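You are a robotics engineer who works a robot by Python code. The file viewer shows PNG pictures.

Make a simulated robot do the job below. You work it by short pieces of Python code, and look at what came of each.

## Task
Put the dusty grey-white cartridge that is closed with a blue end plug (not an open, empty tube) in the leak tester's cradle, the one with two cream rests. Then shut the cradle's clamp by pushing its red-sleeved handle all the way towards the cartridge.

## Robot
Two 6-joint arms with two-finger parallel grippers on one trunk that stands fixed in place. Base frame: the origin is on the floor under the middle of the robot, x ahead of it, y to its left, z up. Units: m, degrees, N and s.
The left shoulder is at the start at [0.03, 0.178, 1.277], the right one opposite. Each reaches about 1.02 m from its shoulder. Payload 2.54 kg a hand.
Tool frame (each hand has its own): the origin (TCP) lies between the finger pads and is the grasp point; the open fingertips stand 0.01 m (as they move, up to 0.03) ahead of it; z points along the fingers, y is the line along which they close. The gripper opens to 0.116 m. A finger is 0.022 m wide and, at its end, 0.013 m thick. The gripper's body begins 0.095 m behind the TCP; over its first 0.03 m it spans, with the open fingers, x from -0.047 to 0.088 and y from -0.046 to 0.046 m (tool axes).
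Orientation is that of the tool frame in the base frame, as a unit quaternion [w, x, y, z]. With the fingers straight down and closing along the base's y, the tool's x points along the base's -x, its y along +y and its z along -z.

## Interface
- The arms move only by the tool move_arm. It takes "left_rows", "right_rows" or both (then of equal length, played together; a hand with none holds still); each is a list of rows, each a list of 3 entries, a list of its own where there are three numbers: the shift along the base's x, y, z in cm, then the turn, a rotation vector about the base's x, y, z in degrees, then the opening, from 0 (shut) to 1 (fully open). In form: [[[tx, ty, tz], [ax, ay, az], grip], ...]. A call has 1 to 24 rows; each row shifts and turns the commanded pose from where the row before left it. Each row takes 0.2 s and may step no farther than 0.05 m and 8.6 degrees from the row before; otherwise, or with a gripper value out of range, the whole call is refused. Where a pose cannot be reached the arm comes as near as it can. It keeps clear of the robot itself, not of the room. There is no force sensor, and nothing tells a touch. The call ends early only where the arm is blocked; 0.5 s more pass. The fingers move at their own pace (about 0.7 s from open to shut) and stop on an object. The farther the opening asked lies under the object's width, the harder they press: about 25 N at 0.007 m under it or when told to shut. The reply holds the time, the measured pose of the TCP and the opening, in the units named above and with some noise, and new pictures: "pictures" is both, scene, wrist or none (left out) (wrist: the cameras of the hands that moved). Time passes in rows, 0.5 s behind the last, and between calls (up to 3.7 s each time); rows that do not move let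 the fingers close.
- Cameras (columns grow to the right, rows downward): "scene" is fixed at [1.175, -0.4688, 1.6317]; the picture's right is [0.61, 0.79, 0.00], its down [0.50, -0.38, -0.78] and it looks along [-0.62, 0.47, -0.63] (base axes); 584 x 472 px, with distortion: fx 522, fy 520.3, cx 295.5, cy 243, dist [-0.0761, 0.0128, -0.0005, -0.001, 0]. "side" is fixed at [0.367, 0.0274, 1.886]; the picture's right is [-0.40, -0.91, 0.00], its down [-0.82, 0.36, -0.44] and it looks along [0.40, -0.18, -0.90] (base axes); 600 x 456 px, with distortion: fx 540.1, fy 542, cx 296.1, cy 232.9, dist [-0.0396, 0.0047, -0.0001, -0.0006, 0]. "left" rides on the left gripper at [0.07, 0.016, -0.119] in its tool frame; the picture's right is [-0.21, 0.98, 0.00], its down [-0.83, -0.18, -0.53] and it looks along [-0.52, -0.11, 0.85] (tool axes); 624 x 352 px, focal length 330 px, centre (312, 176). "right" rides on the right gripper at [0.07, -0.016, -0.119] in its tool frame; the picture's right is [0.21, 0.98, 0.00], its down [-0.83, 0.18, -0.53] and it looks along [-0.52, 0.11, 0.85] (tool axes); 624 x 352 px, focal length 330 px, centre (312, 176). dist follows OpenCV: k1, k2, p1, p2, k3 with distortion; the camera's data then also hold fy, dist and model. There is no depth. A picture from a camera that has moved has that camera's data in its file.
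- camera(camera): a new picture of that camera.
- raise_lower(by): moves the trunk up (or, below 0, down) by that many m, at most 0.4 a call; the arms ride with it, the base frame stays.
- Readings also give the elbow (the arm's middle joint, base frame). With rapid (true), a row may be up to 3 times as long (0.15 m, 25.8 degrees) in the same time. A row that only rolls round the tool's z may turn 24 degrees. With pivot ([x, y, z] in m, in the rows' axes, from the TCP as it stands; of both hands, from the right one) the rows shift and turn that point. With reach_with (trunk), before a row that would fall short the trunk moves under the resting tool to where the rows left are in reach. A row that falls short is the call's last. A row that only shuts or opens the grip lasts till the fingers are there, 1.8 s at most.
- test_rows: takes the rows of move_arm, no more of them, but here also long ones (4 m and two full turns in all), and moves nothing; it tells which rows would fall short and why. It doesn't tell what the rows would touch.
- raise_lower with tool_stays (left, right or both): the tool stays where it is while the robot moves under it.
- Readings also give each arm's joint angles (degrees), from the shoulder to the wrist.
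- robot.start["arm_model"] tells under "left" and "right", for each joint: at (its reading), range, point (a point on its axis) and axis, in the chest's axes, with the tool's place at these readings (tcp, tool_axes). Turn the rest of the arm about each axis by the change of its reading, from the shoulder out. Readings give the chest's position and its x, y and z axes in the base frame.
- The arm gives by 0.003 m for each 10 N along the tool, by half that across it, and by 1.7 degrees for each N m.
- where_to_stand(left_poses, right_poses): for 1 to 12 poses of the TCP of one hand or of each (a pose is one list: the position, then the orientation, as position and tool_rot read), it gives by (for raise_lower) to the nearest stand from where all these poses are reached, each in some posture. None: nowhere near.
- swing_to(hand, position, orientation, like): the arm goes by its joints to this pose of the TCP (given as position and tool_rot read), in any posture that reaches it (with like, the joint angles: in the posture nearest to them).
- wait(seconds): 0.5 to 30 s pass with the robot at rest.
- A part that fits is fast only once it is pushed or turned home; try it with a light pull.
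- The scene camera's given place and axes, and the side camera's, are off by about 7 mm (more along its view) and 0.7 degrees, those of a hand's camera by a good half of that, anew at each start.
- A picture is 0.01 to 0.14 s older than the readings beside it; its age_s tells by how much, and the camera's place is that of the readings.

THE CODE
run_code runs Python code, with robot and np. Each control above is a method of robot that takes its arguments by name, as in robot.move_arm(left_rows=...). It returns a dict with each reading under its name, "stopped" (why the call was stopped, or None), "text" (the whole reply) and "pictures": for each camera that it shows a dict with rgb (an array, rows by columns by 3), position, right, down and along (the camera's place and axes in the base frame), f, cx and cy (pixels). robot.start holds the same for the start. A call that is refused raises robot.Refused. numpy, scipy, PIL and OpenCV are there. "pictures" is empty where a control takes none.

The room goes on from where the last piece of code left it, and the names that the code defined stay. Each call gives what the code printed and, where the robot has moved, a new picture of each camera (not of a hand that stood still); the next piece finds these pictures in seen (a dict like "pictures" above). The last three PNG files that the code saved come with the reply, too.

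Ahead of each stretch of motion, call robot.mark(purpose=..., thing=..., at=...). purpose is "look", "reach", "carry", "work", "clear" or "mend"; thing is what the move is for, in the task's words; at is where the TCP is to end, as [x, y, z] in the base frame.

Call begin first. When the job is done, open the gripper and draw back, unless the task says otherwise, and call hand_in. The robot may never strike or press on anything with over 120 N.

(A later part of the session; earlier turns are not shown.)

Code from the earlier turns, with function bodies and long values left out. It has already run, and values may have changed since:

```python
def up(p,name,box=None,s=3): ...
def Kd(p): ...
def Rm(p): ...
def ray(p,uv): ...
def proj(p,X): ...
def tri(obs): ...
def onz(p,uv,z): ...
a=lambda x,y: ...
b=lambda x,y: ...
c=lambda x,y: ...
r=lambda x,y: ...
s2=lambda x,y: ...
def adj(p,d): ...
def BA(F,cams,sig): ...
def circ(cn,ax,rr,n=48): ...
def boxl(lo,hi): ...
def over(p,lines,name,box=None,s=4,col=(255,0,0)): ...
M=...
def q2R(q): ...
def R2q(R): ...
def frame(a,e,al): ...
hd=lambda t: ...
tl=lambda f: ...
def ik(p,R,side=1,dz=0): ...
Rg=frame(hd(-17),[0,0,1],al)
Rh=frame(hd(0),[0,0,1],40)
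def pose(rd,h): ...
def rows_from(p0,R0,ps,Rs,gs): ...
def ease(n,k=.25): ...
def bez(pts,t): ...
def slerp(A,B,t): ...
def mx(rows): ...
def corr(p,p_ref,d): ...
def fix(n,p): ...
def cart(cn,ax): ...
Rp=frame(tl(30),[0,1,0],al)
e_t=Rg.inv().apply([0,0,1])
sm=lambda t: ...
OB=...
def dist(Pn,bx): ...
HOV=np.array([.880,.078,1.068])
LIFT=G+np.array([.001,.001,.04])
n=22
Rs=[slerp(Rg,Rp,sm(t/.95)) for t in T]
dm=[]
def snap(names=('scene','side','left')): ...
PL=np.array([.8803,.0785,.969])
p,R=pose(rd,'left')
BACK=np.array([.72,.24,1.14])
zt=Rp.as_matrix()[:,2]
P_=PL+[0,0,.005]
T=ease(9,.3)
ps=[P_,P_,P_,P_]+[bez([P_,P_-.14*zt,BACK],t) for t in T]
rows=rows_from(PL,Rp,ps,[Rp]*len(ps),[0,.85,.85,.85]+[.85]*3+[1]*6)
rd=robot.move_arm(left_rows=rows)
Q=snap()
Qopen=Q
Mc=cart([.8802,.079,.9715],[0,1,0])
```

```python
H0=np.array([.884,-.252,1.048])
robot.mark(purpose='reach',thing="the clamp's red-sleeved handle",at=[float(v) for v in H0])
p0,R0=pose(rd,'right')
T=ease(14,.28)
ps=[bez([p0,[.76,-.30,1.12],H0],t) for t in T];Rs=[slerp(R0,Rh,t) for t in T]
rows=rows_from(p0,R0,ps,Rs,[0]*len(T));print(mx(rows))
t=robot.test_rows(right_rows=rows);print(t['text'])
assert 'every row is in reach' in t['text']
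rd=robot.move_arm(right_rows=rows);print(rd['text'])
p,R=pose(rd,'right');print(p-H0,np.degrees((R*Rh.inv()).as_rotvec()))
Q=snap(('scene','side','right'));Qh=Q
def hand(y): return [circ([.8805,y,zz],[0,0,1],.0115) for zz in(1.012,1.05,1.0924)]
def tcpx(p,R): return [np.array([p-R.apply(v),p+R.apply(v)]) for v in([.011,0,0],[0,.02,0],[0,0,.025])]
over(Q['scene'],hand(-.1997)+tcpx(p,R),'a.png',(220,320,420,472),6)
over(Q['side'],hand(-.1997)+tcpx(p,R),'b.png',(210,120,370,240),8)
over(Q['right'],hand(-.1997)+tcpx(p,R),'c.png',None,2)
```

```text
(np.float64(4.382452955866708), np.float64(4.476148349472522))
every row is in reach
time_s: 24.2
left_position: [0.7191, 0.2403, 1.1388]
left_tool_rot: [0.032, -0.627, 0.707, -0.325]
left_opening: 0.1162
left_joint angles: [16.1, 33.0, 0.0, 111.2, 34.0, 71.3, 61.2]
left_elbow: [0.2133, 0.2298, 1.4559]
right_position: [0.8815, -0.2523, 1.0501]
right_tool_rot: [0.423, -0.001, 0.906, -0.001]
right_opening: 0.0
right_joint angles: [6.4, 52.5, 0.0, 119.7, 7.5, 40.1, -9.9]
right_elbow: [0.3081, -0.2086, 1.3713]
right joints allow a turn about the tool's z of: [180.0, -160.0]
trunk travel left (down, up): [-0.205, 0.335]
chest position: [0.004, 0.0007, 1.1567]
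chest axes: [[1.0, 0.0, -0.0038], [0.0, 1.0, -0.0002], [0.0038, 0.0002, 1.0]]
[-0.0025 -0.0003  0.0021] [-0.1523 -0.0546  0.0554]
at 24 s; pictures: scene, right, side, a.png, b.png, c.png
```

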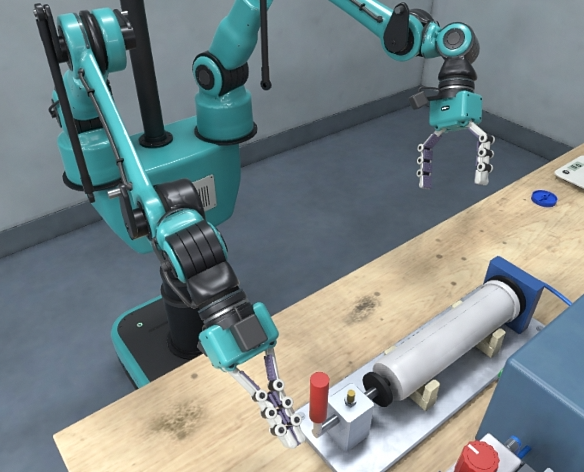

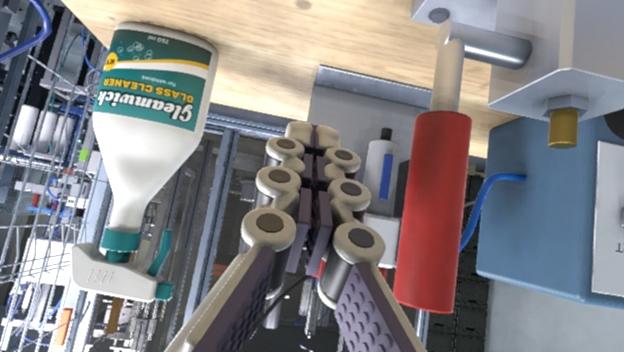

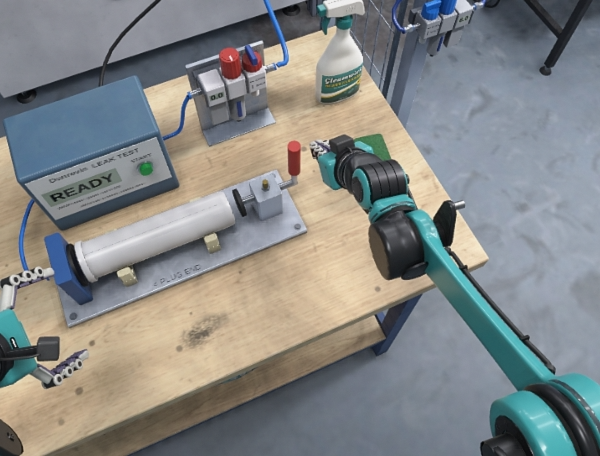

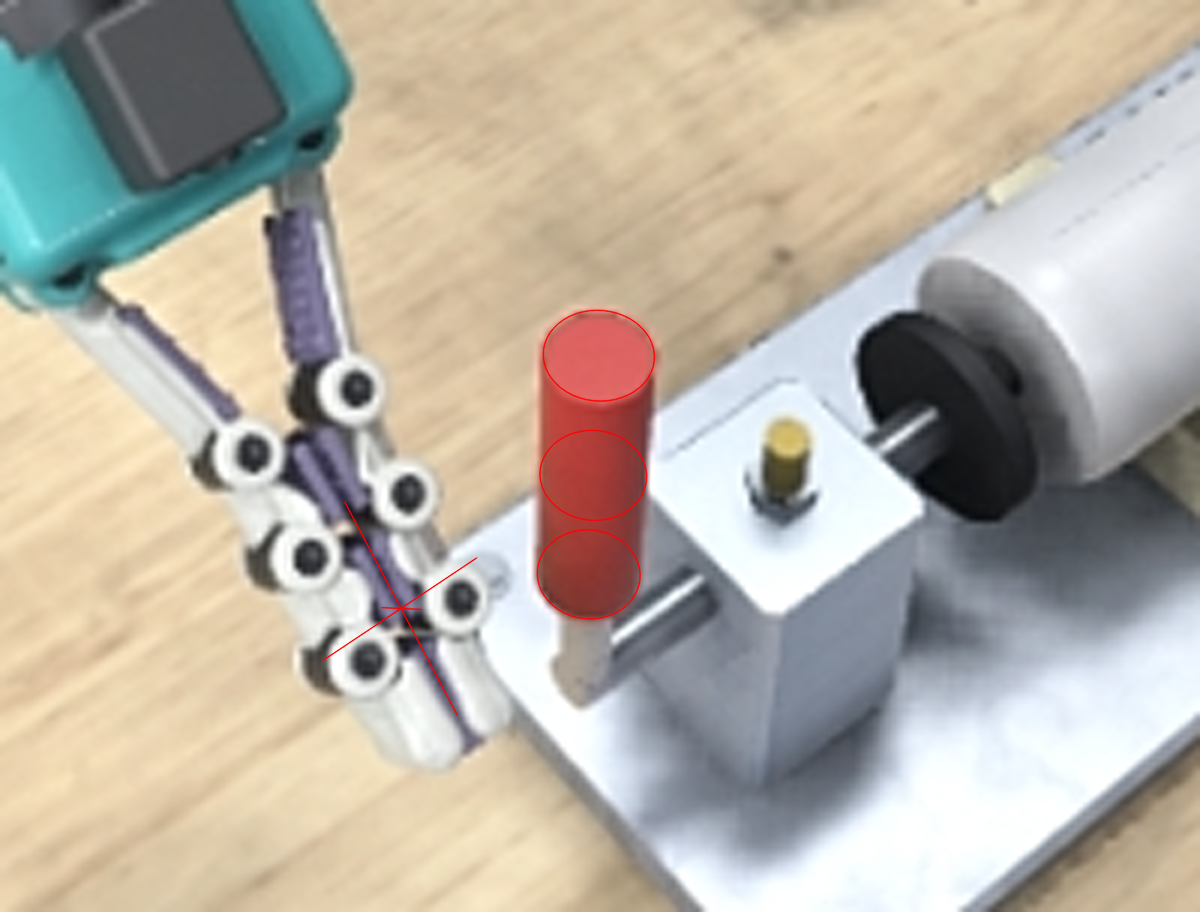

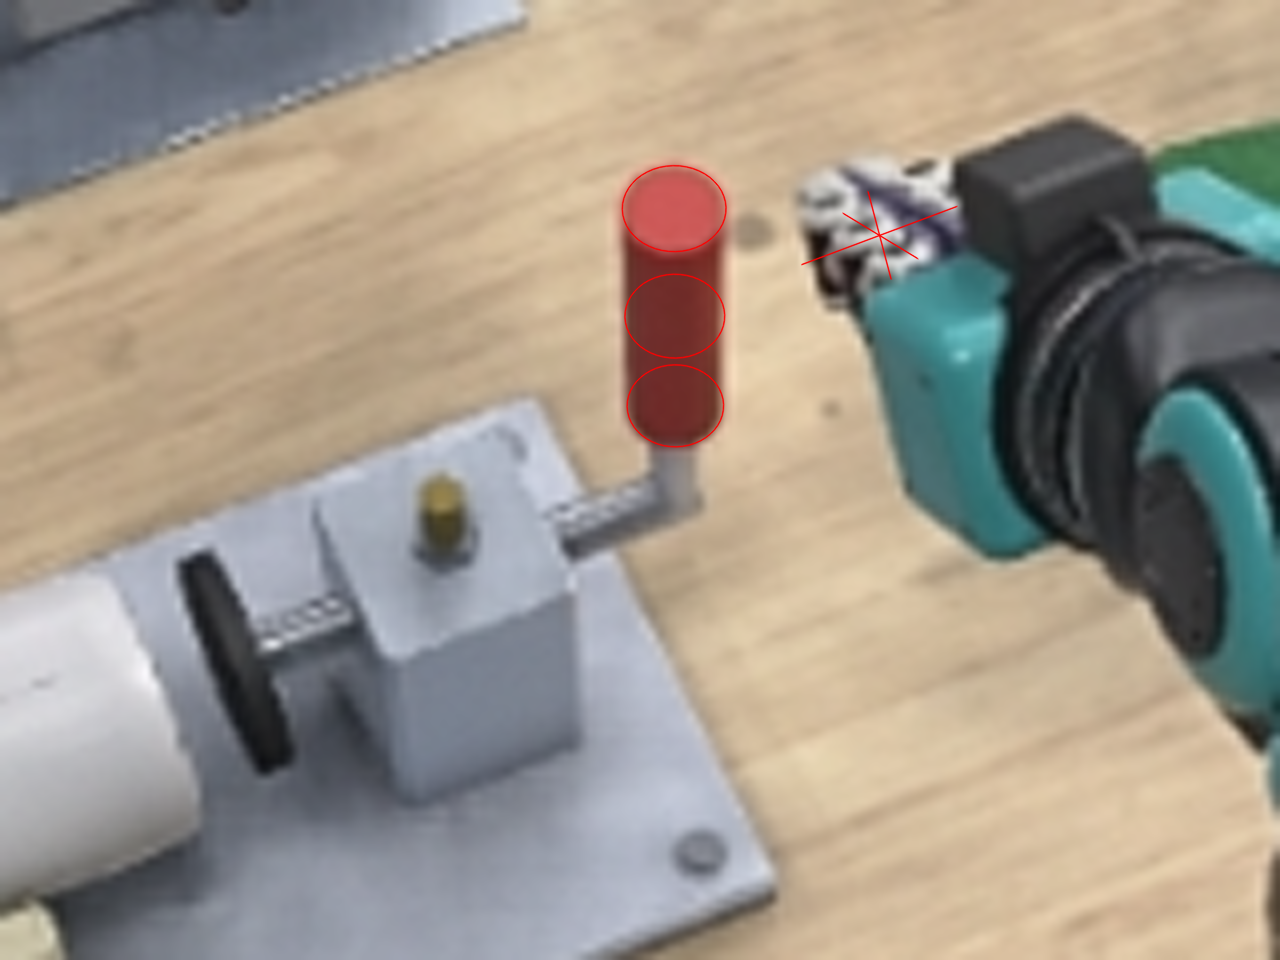

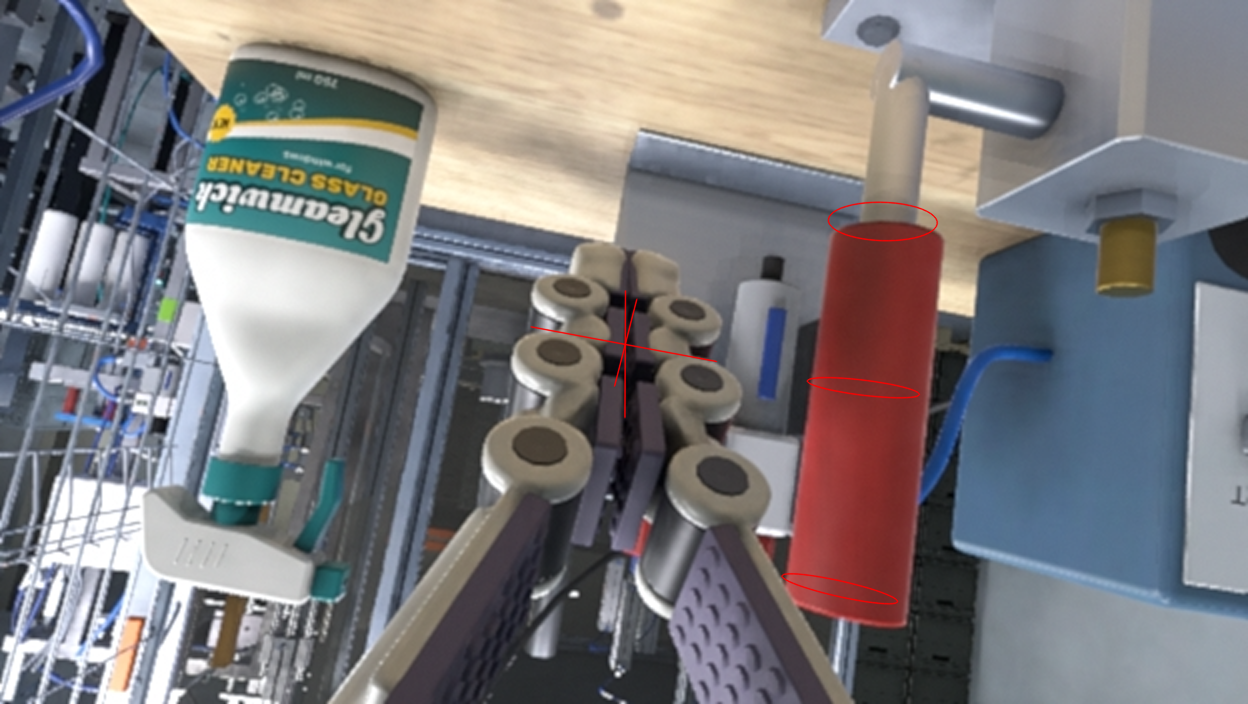

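```python
H1=np.array([.884,-.202,1.048])
robot.mark(purpose='work',thing="the clamp's red-sleeved handle, pushed towards the cartridge",at=[float(v) for v in H1])
dy=[.6,.9,.7,.55,.5,.45,.4,.35,.3,.25];print(sum(dy))
rd=robot.move_arm(right_rows=[[[0,d,0],[0,0,0],0] for d in dy]);print(rd['text'])
p,R=pose(rd,'right');print(p-H1,np.degrees((R*Rh.inv()).as_rotvec()))
Q=snap(('scene','side','right','left'));Qp1=Q
over(Q['side'],hand(-.1747)+cart([.8802,.089,.9715],[0,1,0]),'a.png',(30,130,320,335),5)
over(Q['right'],hand(-.1747),'b.png',None,2)
up(Q['left'],'c.png',(190,60,390,230),6)
```

```text
5.0
time_s: 26.7
left_position: [0.7192, 0.2405, 1.1387]
left_tool_rot: [0.032, -0.627, 0.707, -0.325]
left_opening: 0.1162
left_joint angles: [16.1, 33.1, 0.0, 111.2, 34.0, 71.3, 61.2]
left_elbow: [0.2133, 0.2298, 1.4559]
right_position: [0.883, -0.2031, 1.0492]
right_tool_rot: [0.423, -0.001, 0.906, -0.001]
right_opening: 0.0
right_joint angles: [2.2, 52.0, 0.0, 120.2, 2.4, 39.7, -3.3]
right_elbow: [0.3068, -0.188, 1.3722]
right joints allow a turn about the tool's z of: [170.0, -170.0]
trunk travel left (down, up): [-0.205, 0.335]
chest position: [0.0042, 0.0008, 1.1567]
chest axes: [[1.0, 0.0002, -0.0039], [-0.0002, 1.0, -0.0002], [0.0039, 0.0002, 1.0]]
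[-0.001  -0.0011  0.0012] [-0.1523 -0.0546  0.0554]
at 27 s; pictures: scene, right, side, a.png, b.png, c.png
```

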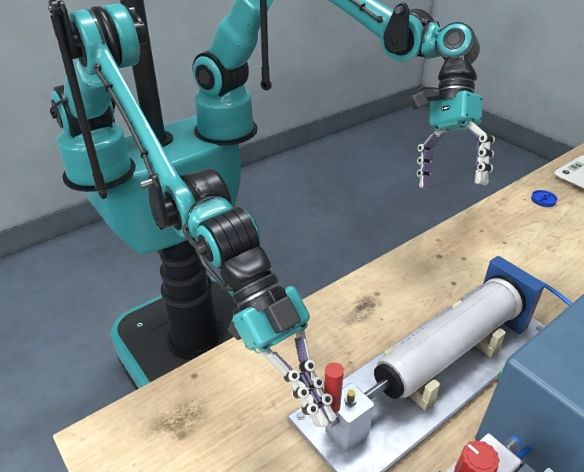

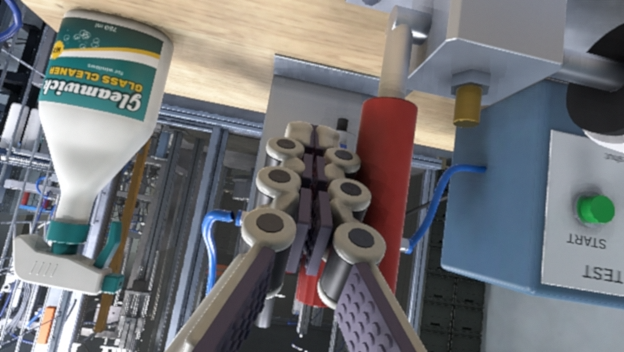

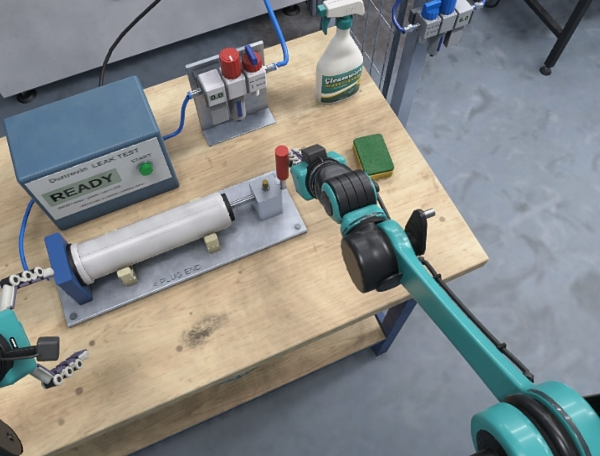

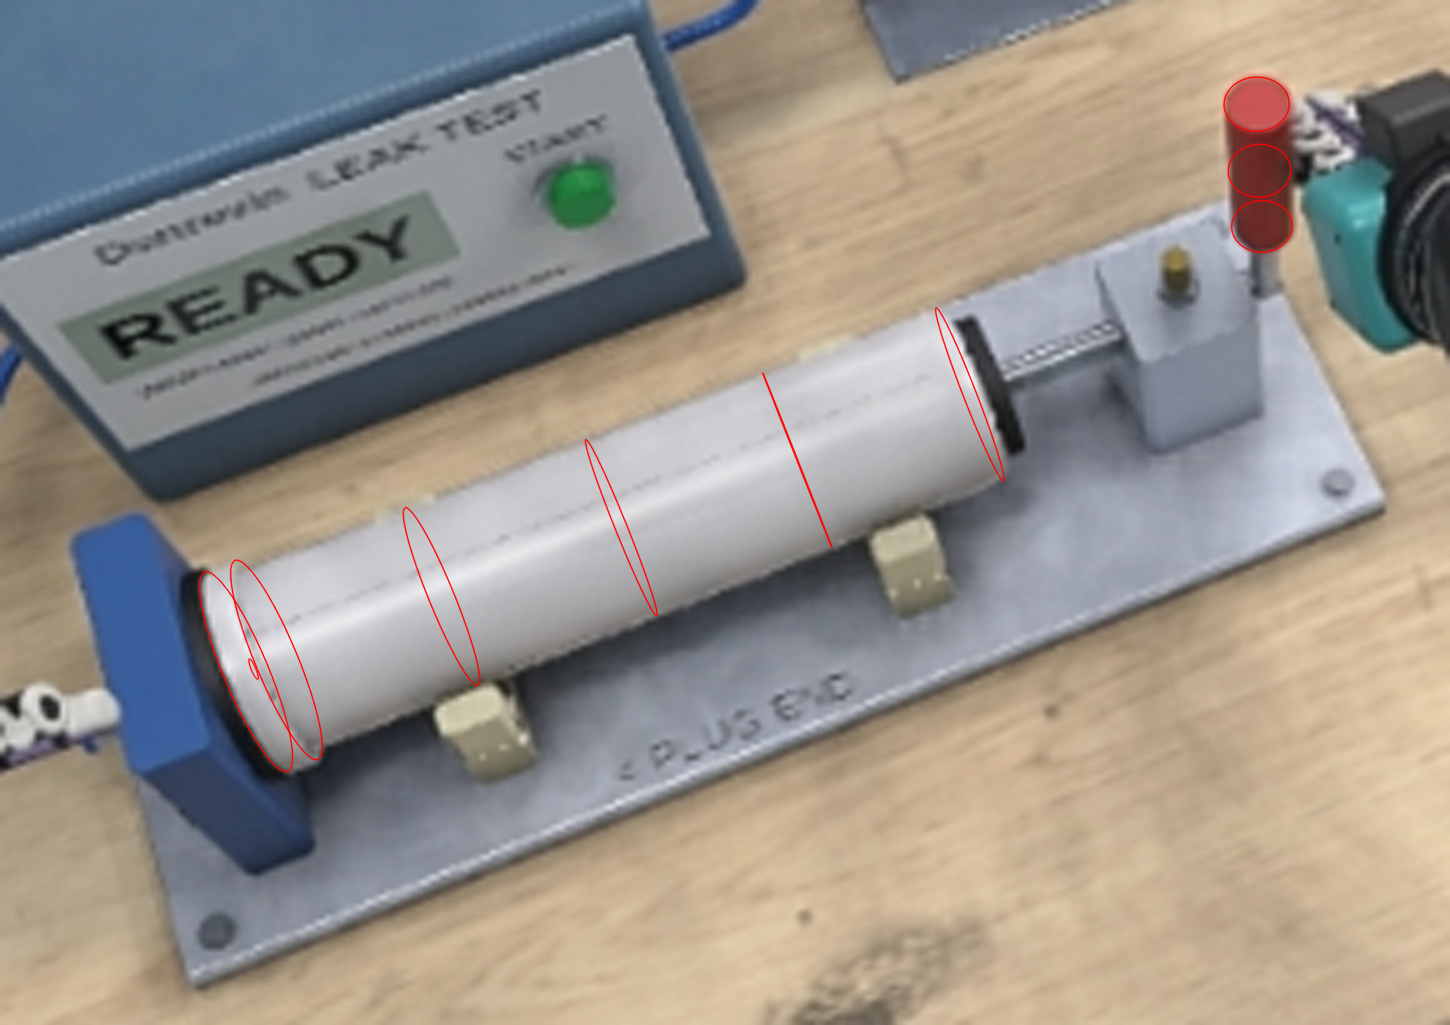

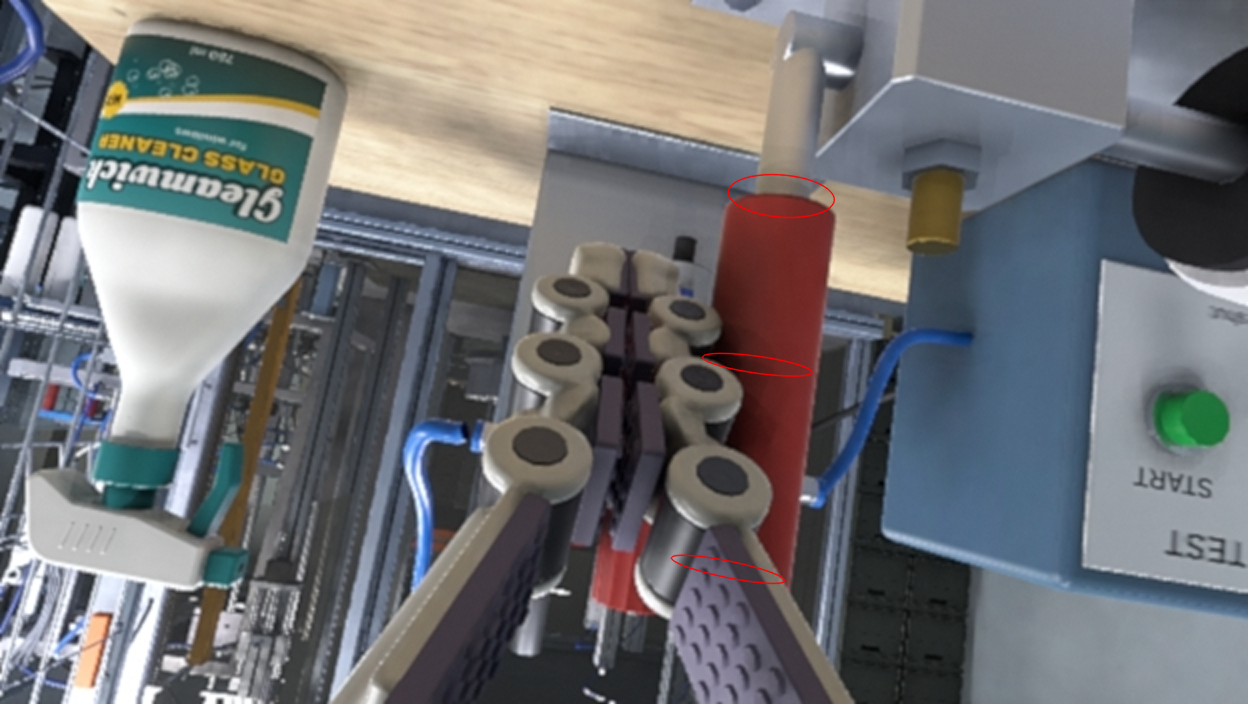

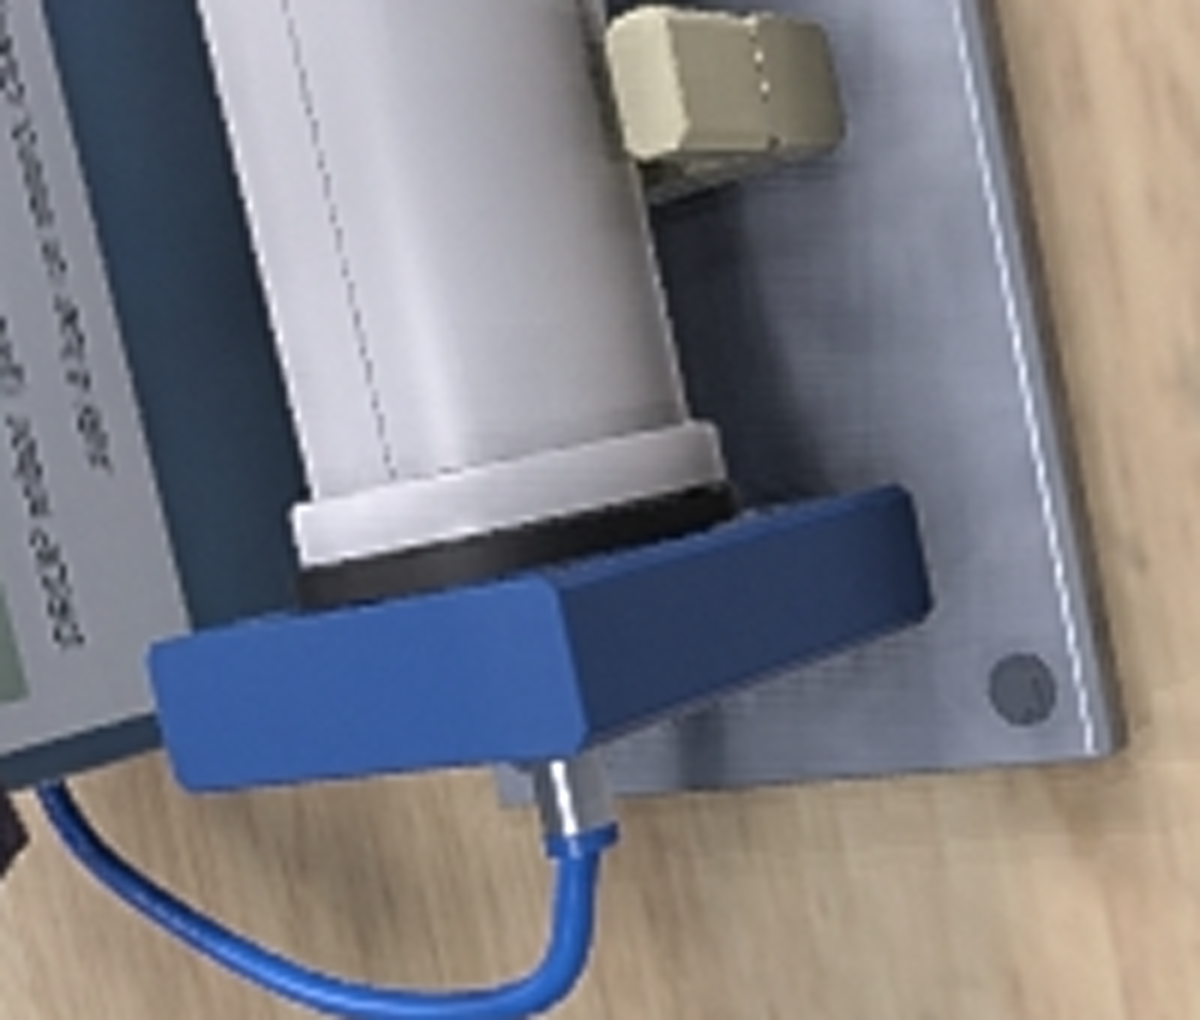

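```python
def redc(p,box):
    im=p['rgb'][box[1]:box[3],box[0]:box[2]].astype(float)
    w=np.clip((im[...,0]-im[...,1])/(im[...,0]+1)-.3,0,.2)
    yy,xx=np.mgrid[box[1]:box[3],box[0]:box[2]]
    return np.array([(w*xx).sum(),(w*yy).sum()])/w.sum()
def hy(Q): return onz(Q['side'],redc(Q['side'],(265,132,310,186)),1.053)
H2=H1+[0,.004,0]
rd=robot.move_arm(right_rows=[[[0,.2,0],[0,0,0],0],[[0,.2,0],[0,0,0],0],[[0,0,0],[0,0,0],0]]);print(rd['text'])
p,R=pose(rd,'right');print(p-H2,np.degrees((R*Rh.inv()).as_rotvec()))
Q=snap(('scene','side','right','left'));Qp2=Q
print(hy(Qopen),hy(Qp1),hy(Qp2))
up(np.hstack([Qp1['right']['rgb'][0:200,330:624],Qp2['right']['rgb'][0:200,330:624]]),'a.png',None,3)
up(np.hstack([Qp1['left']['rgb'][100:200,210:350],Qp2['left']['rgb'][100:200,210:350]]),'b.png',None,6)
```

```text
time_s: 27.5
left_position: [0.7191, 0.2402, 1.1384]
left_tool_rot: [0.032, -0.627, 0.707, -0.325]
left_opening: 0.1162
left_joint angles: [16.1, 33.0, 0.0, 111.2, 34.0, 71.3, 61.2]
left_elbow: [0.2158, 0.228, 1.4542]
right_position: [0.8828, -0.2025, 1.0489]
right_tool_rot: [0.423, 0.0, 0.906, -0.002]
right_opening: 0.0
right_joint angles: [2.0, 52.0, 0.0, 120.1, 2.0, 39.7, -2.9]
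right_elbow: [0.3071, -0.1893, 1.3737]
right joints allow a turn about the tool's z of: [170.0, -170.0]
trunk travel left (down, up): [-0.205, 0.335]
chest position: [0.0042, -0.0011, 1.1575]
chest axes: [[1.0, -0.0003, -0.004], [0.0003, 1.0, 0.0004], [0.004, -0.0004, 1.0]]
[-0.0012 -0.0045  0.0009] [-0.2077 -0.0546 -0.0969]
[ 0.8819 -0.2001  1.053 ] [ 0.8825 -0.176   1.053 ] [ 0.8825 -0.1759  1.053 ]
at 28 s; pictures: scene, side, a.png, b.png
```

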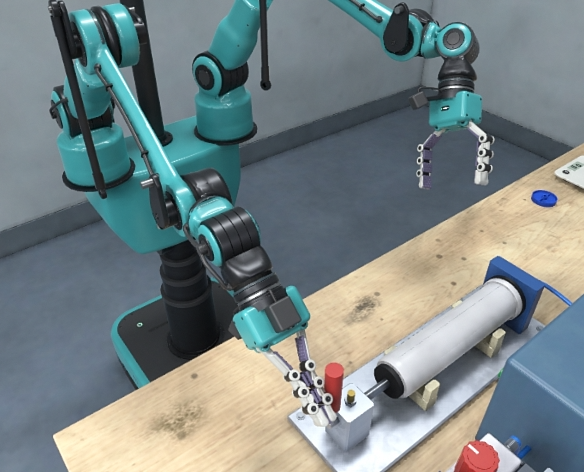

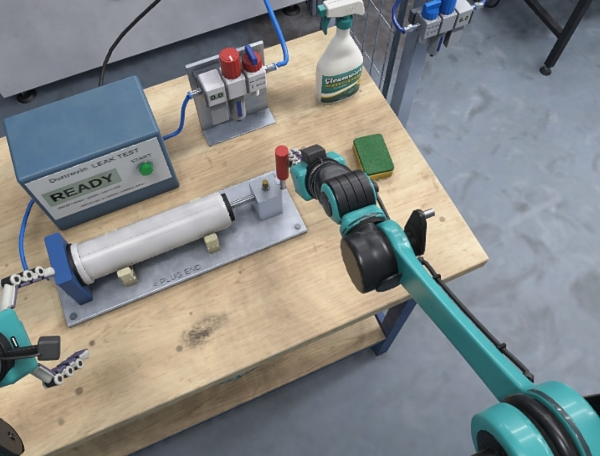

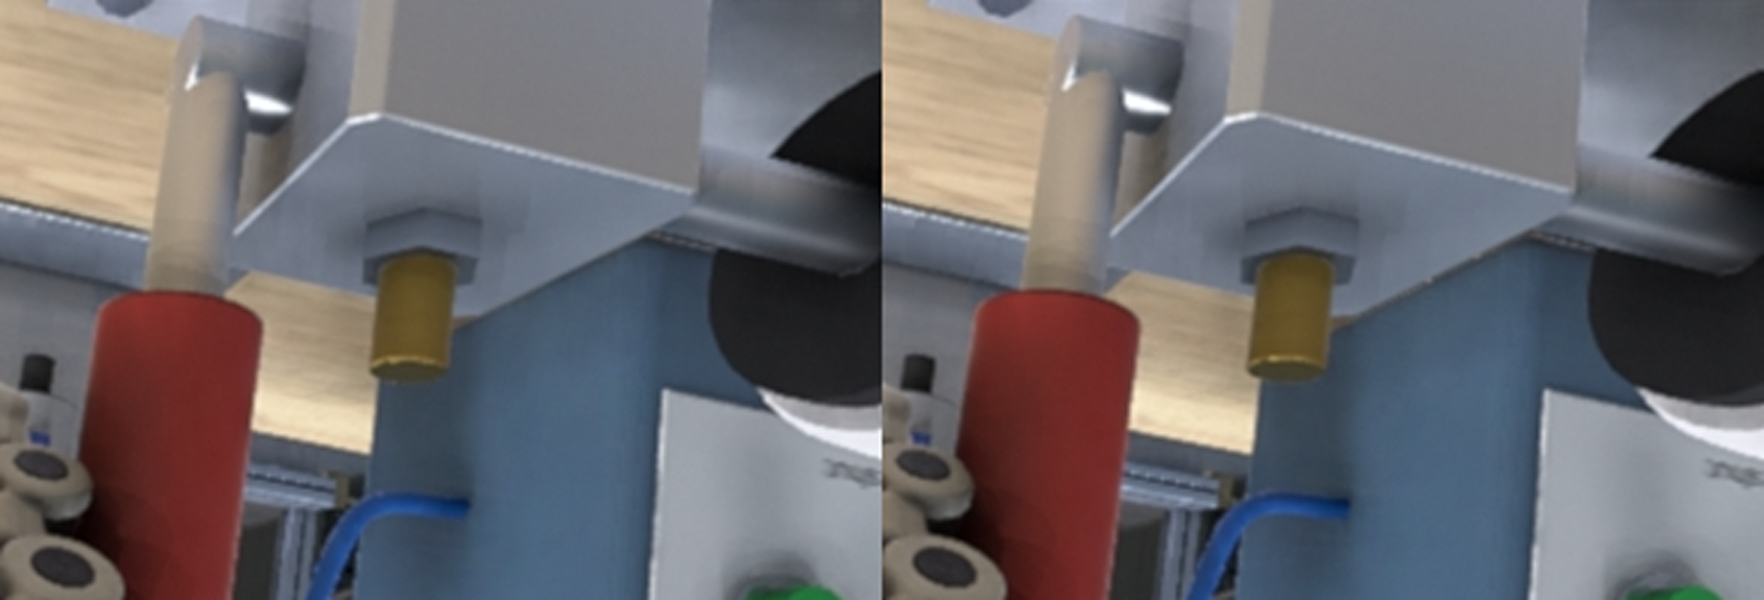

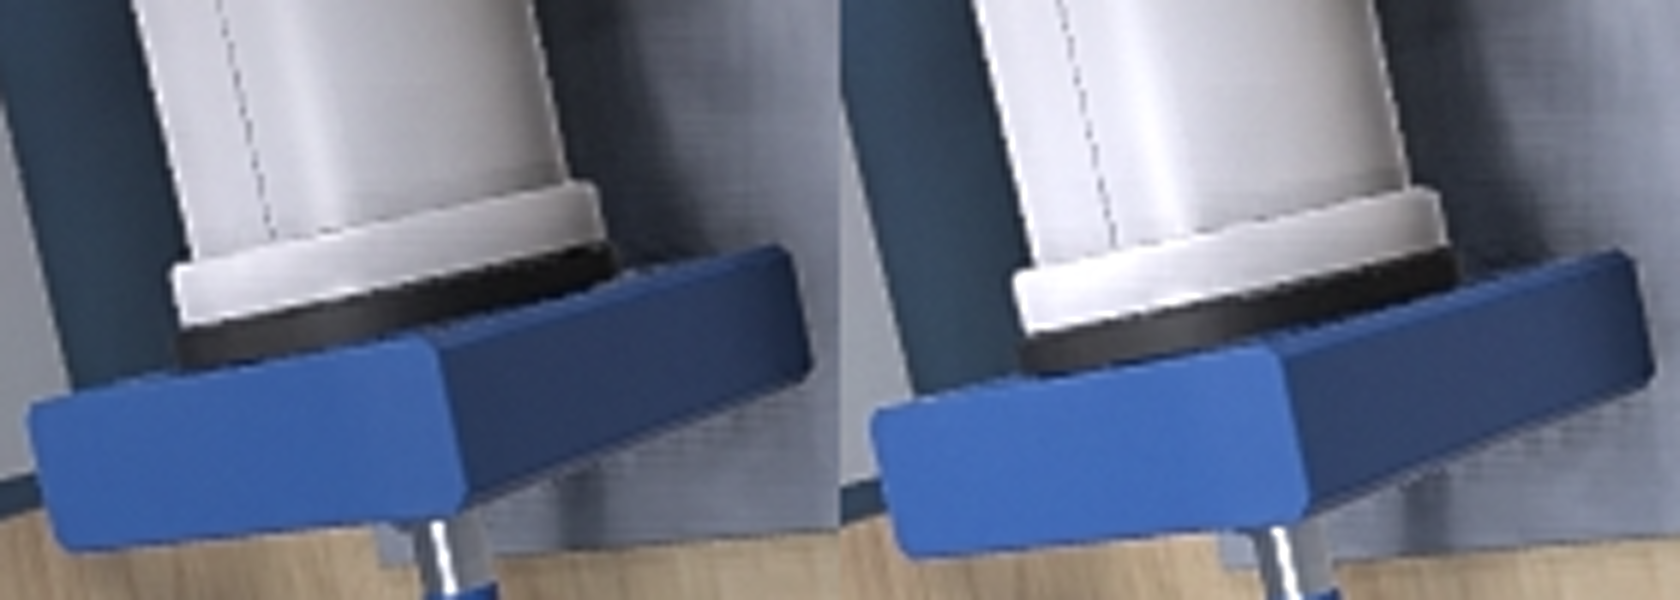

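```python
HB=np.array([.745,-.30,1.14])
robot.mark(purpose='clear',thing="the clamp's red-sleeved handle",at=[float(v) for v in HB])
T=ease(9,.3)
ps=[bez([H2,H2+[-.005,-.075,.005],HB],t) for t in T]
print(np.array(ps))
rows=rows_from(H2,Rh,ps,[Rh]*len(T),[0]*4+[1]*5);print(mx(rows))
rd=robot.move_arm(right_rows=rows);print(rd['text'])
Q=snap(('scene','side','right','left'));Qe=Q
print(hy(Qopen),hy(Qp2),hy(Qe))
up(Q['scene'],'a.png',(280,240,584,472),5)
up(Q['side'],'b.png',(30,130,320,335),5)
up(np.hstack([Qp2['left']['rgb'][100:200,210:350],Qe['left']['rgb'][100:200,210:350]]),'c.png',None,6)
```

```text
[[ 0.8832 -0.205   1.0487]
 [ 0.8797 -0.219   1.0512]
 [ 0.8704 -0.2372  1.0577]
 [ 0.8559 -0.2536  1.0674]
 [ 0.8363 -0.268   1.0804]
 [ 0.8115 -0.2805  1.0967]
 [ 0.7816 -0.291   1.1162]
 [ 0.7574 -0.2973  1.1319]
 [ 0.745  -0.3     1.14  ]]
(np.float64(3.726192484038479), np.float64(0.0))
time_s: 29.9
left_position: [0.7196, 0.2411, 1.1386]
left_tool_rot: [0.032, -0.627, 0.707, -0.325]
left_opening: 0.1162
left_joint angles: [16.1, 33.2, 0.0, 111.1, 34.0, 71.3, 61.2]
left_elbow: [0.2168, 0.2321, 1.453]
right_position: [0.7437, -0.3004, 1.1417]
right_tool_rot: [0.423, -0.002, 0.906, 0.0]
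right_opening: 0.1155
right_joint angles: [13.3, 26.5, 0.0, 121.6, 15.4, 41.6, -20.4]
right_elbow: [0.1806, -0.2152, 1.4741]
right joints allow a turn about the tool's z of: [190.0, -150.0]
trunk travel left (down, up): [-0.205, 0.335]
chest position: [0.0034, -0.0007, 1.1547]
chest axes: [[1.0, 0.0, -0.0035], [0.0, 1.0, -0.0001], [0.0035, 0.0001, 1.0]]
[ 0.8819 -0.2001  1.053 ] [ 0.8825 -0.1759  1.053 ] [ 0.8821 -0.1761  1.053 ]
at 30 s; pictures: scene, right, side, a.png, b.png, c.png
```

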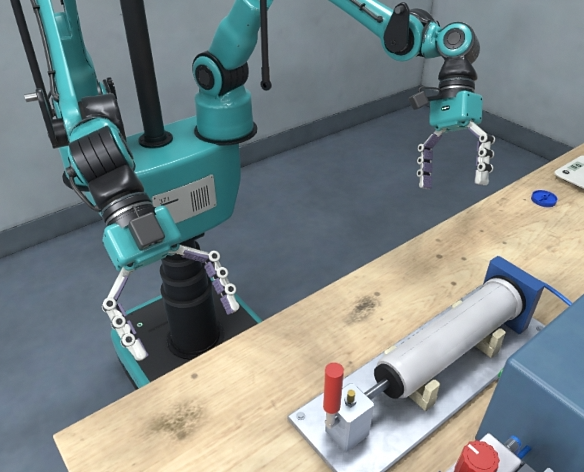

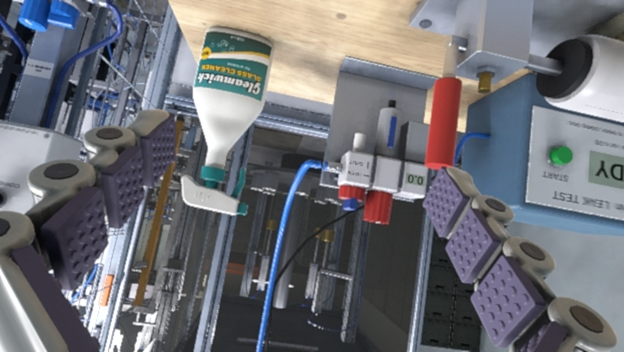

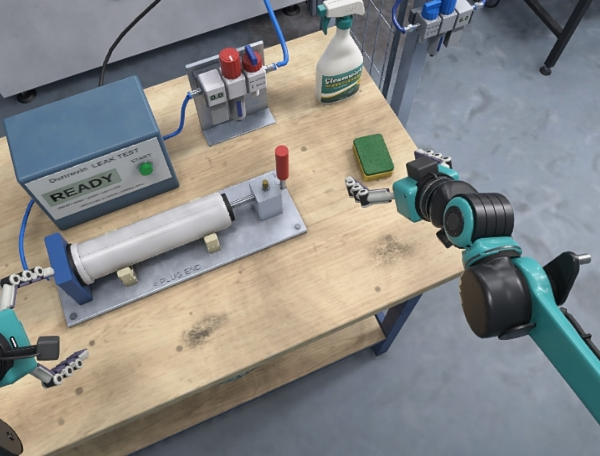

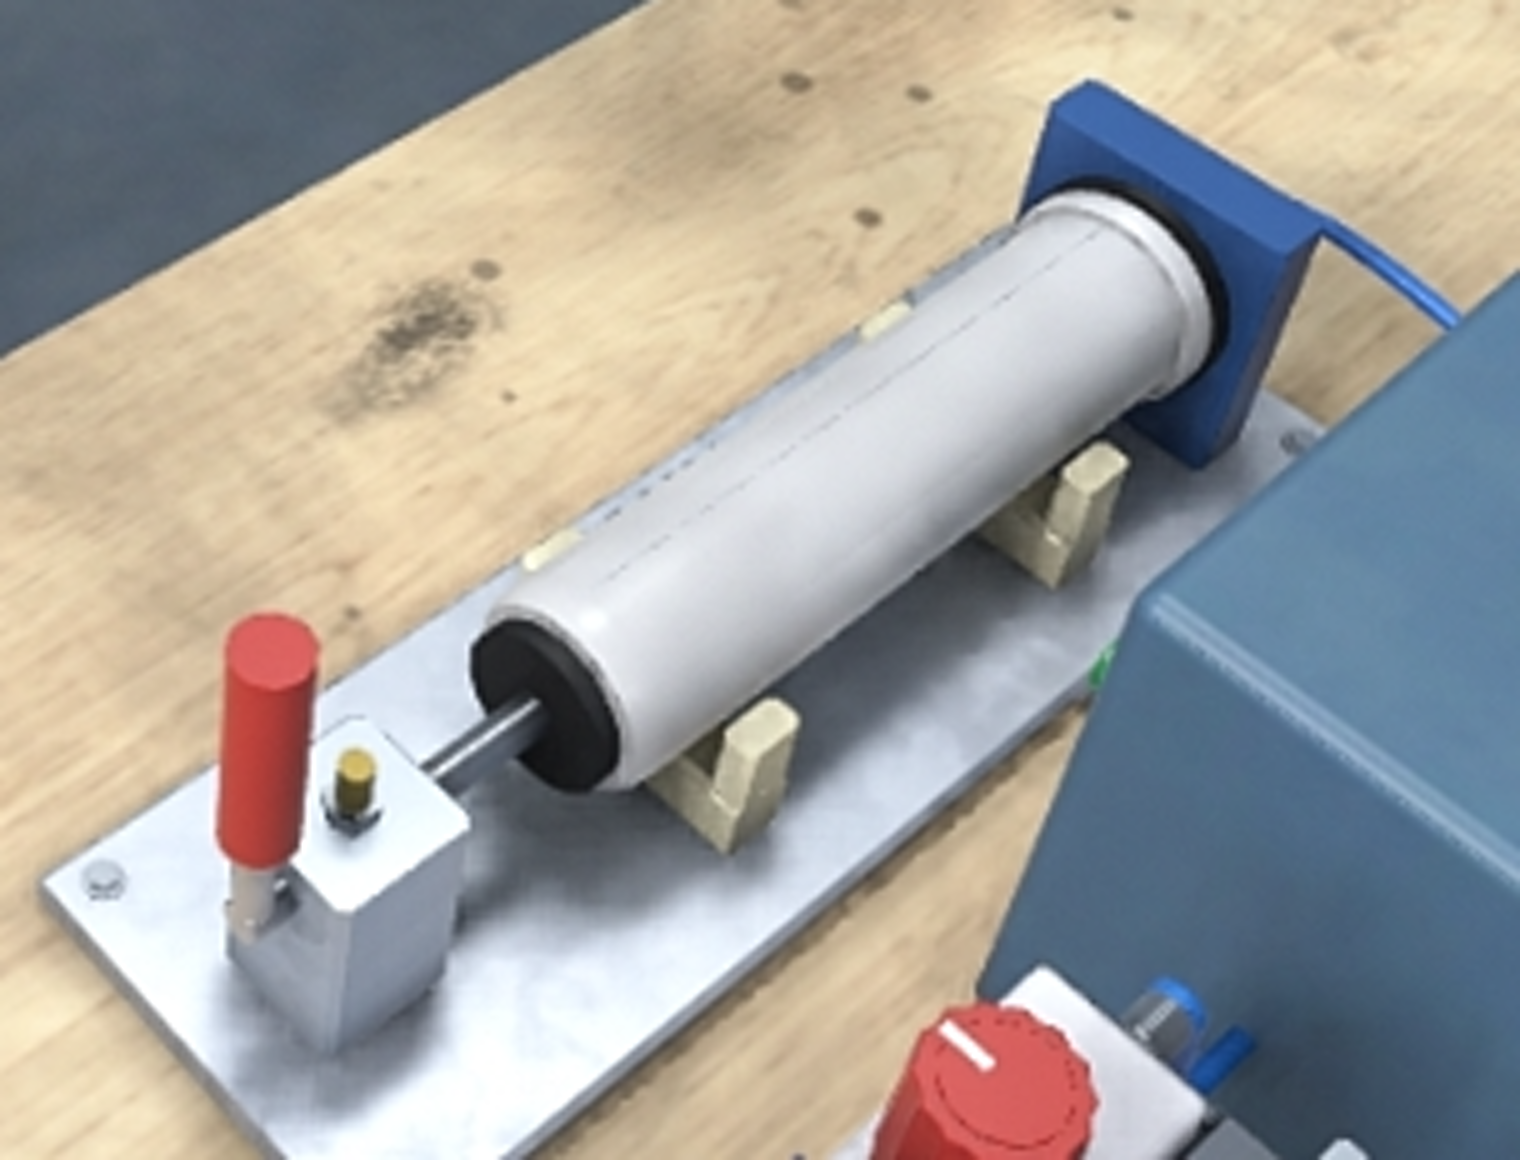

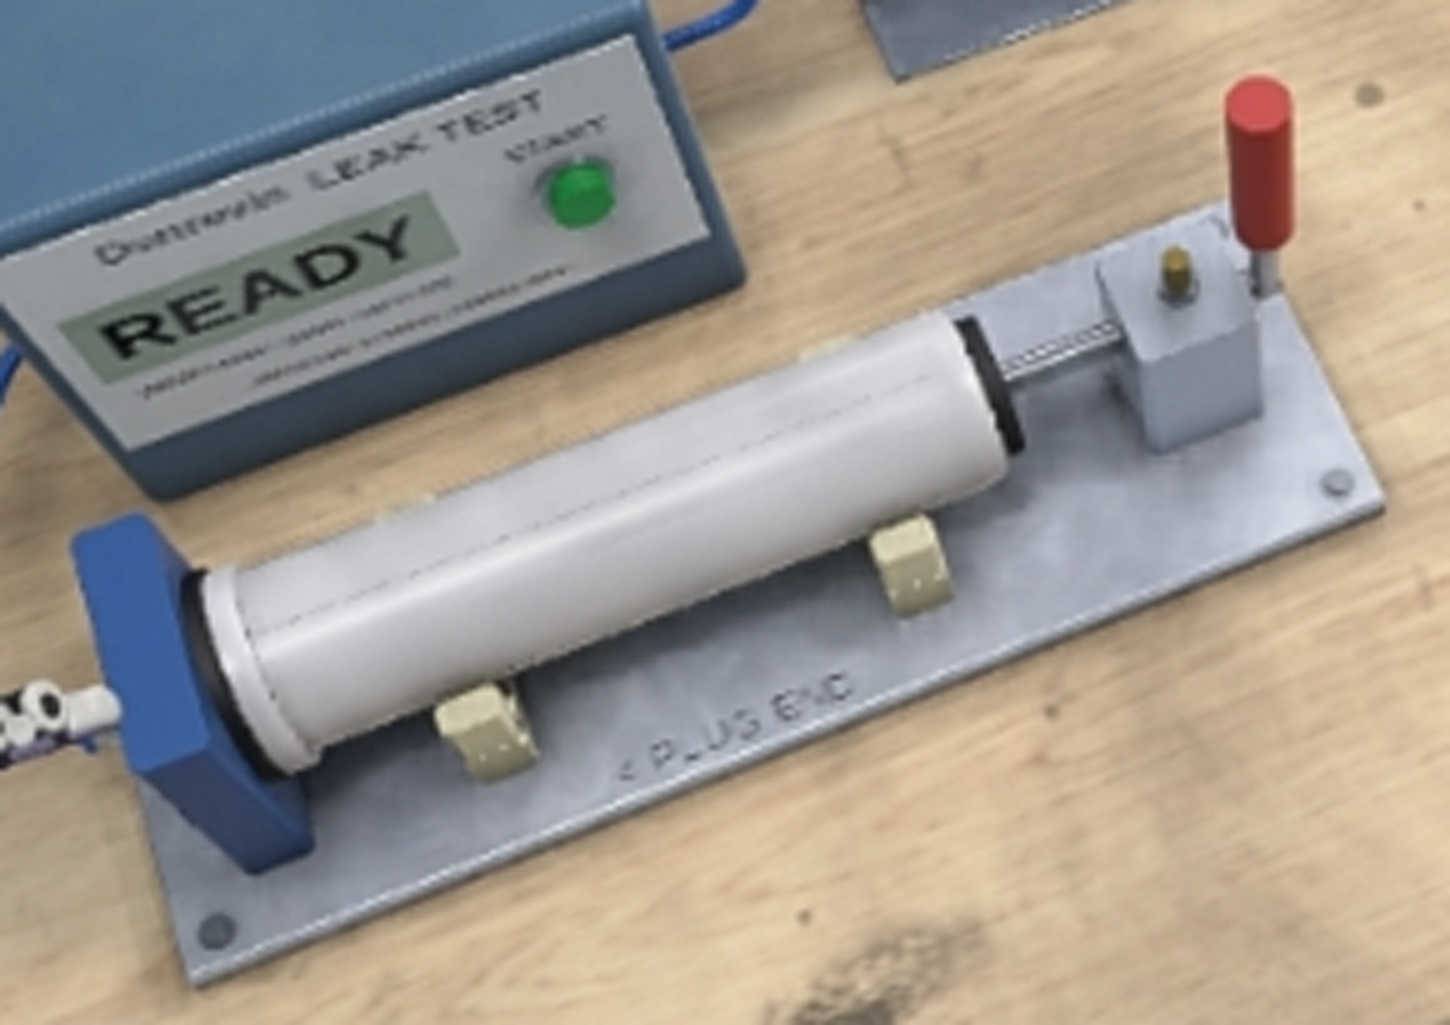

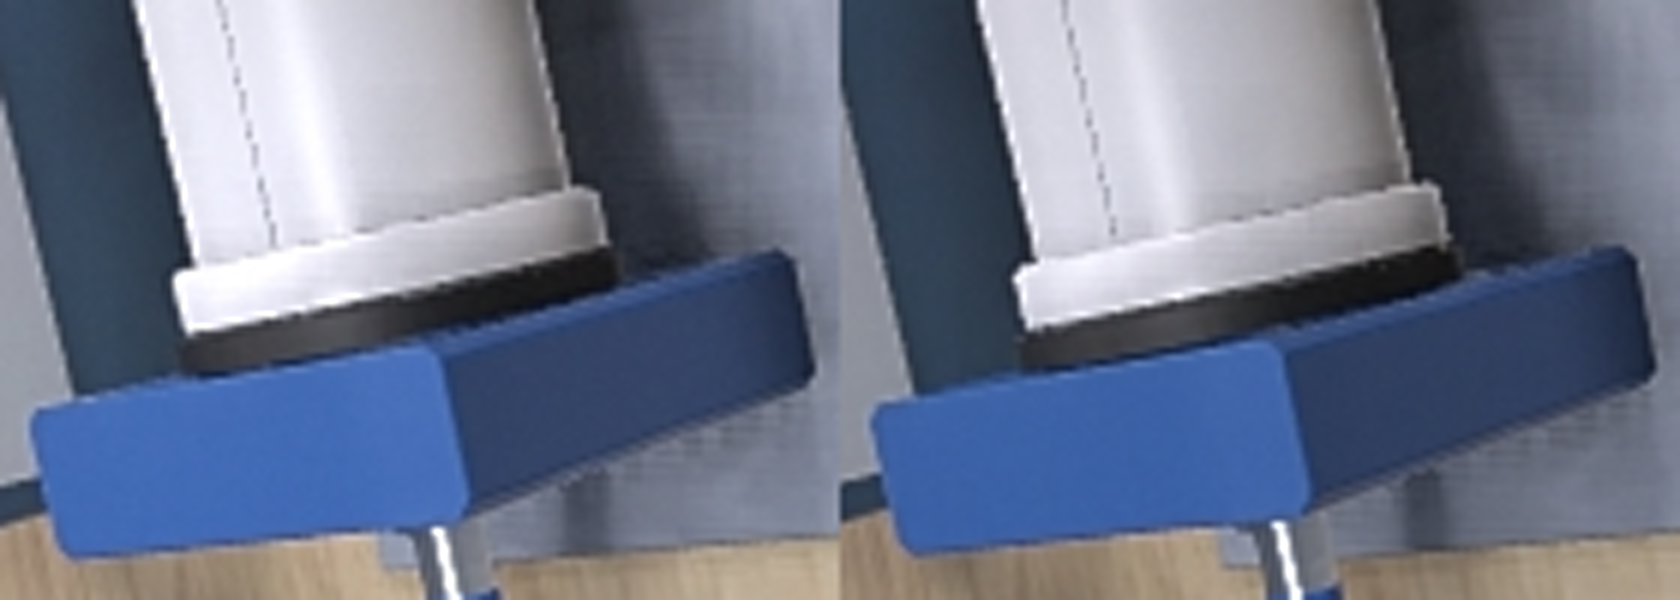

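Request:
hand_in()

```text
Handed in.
```

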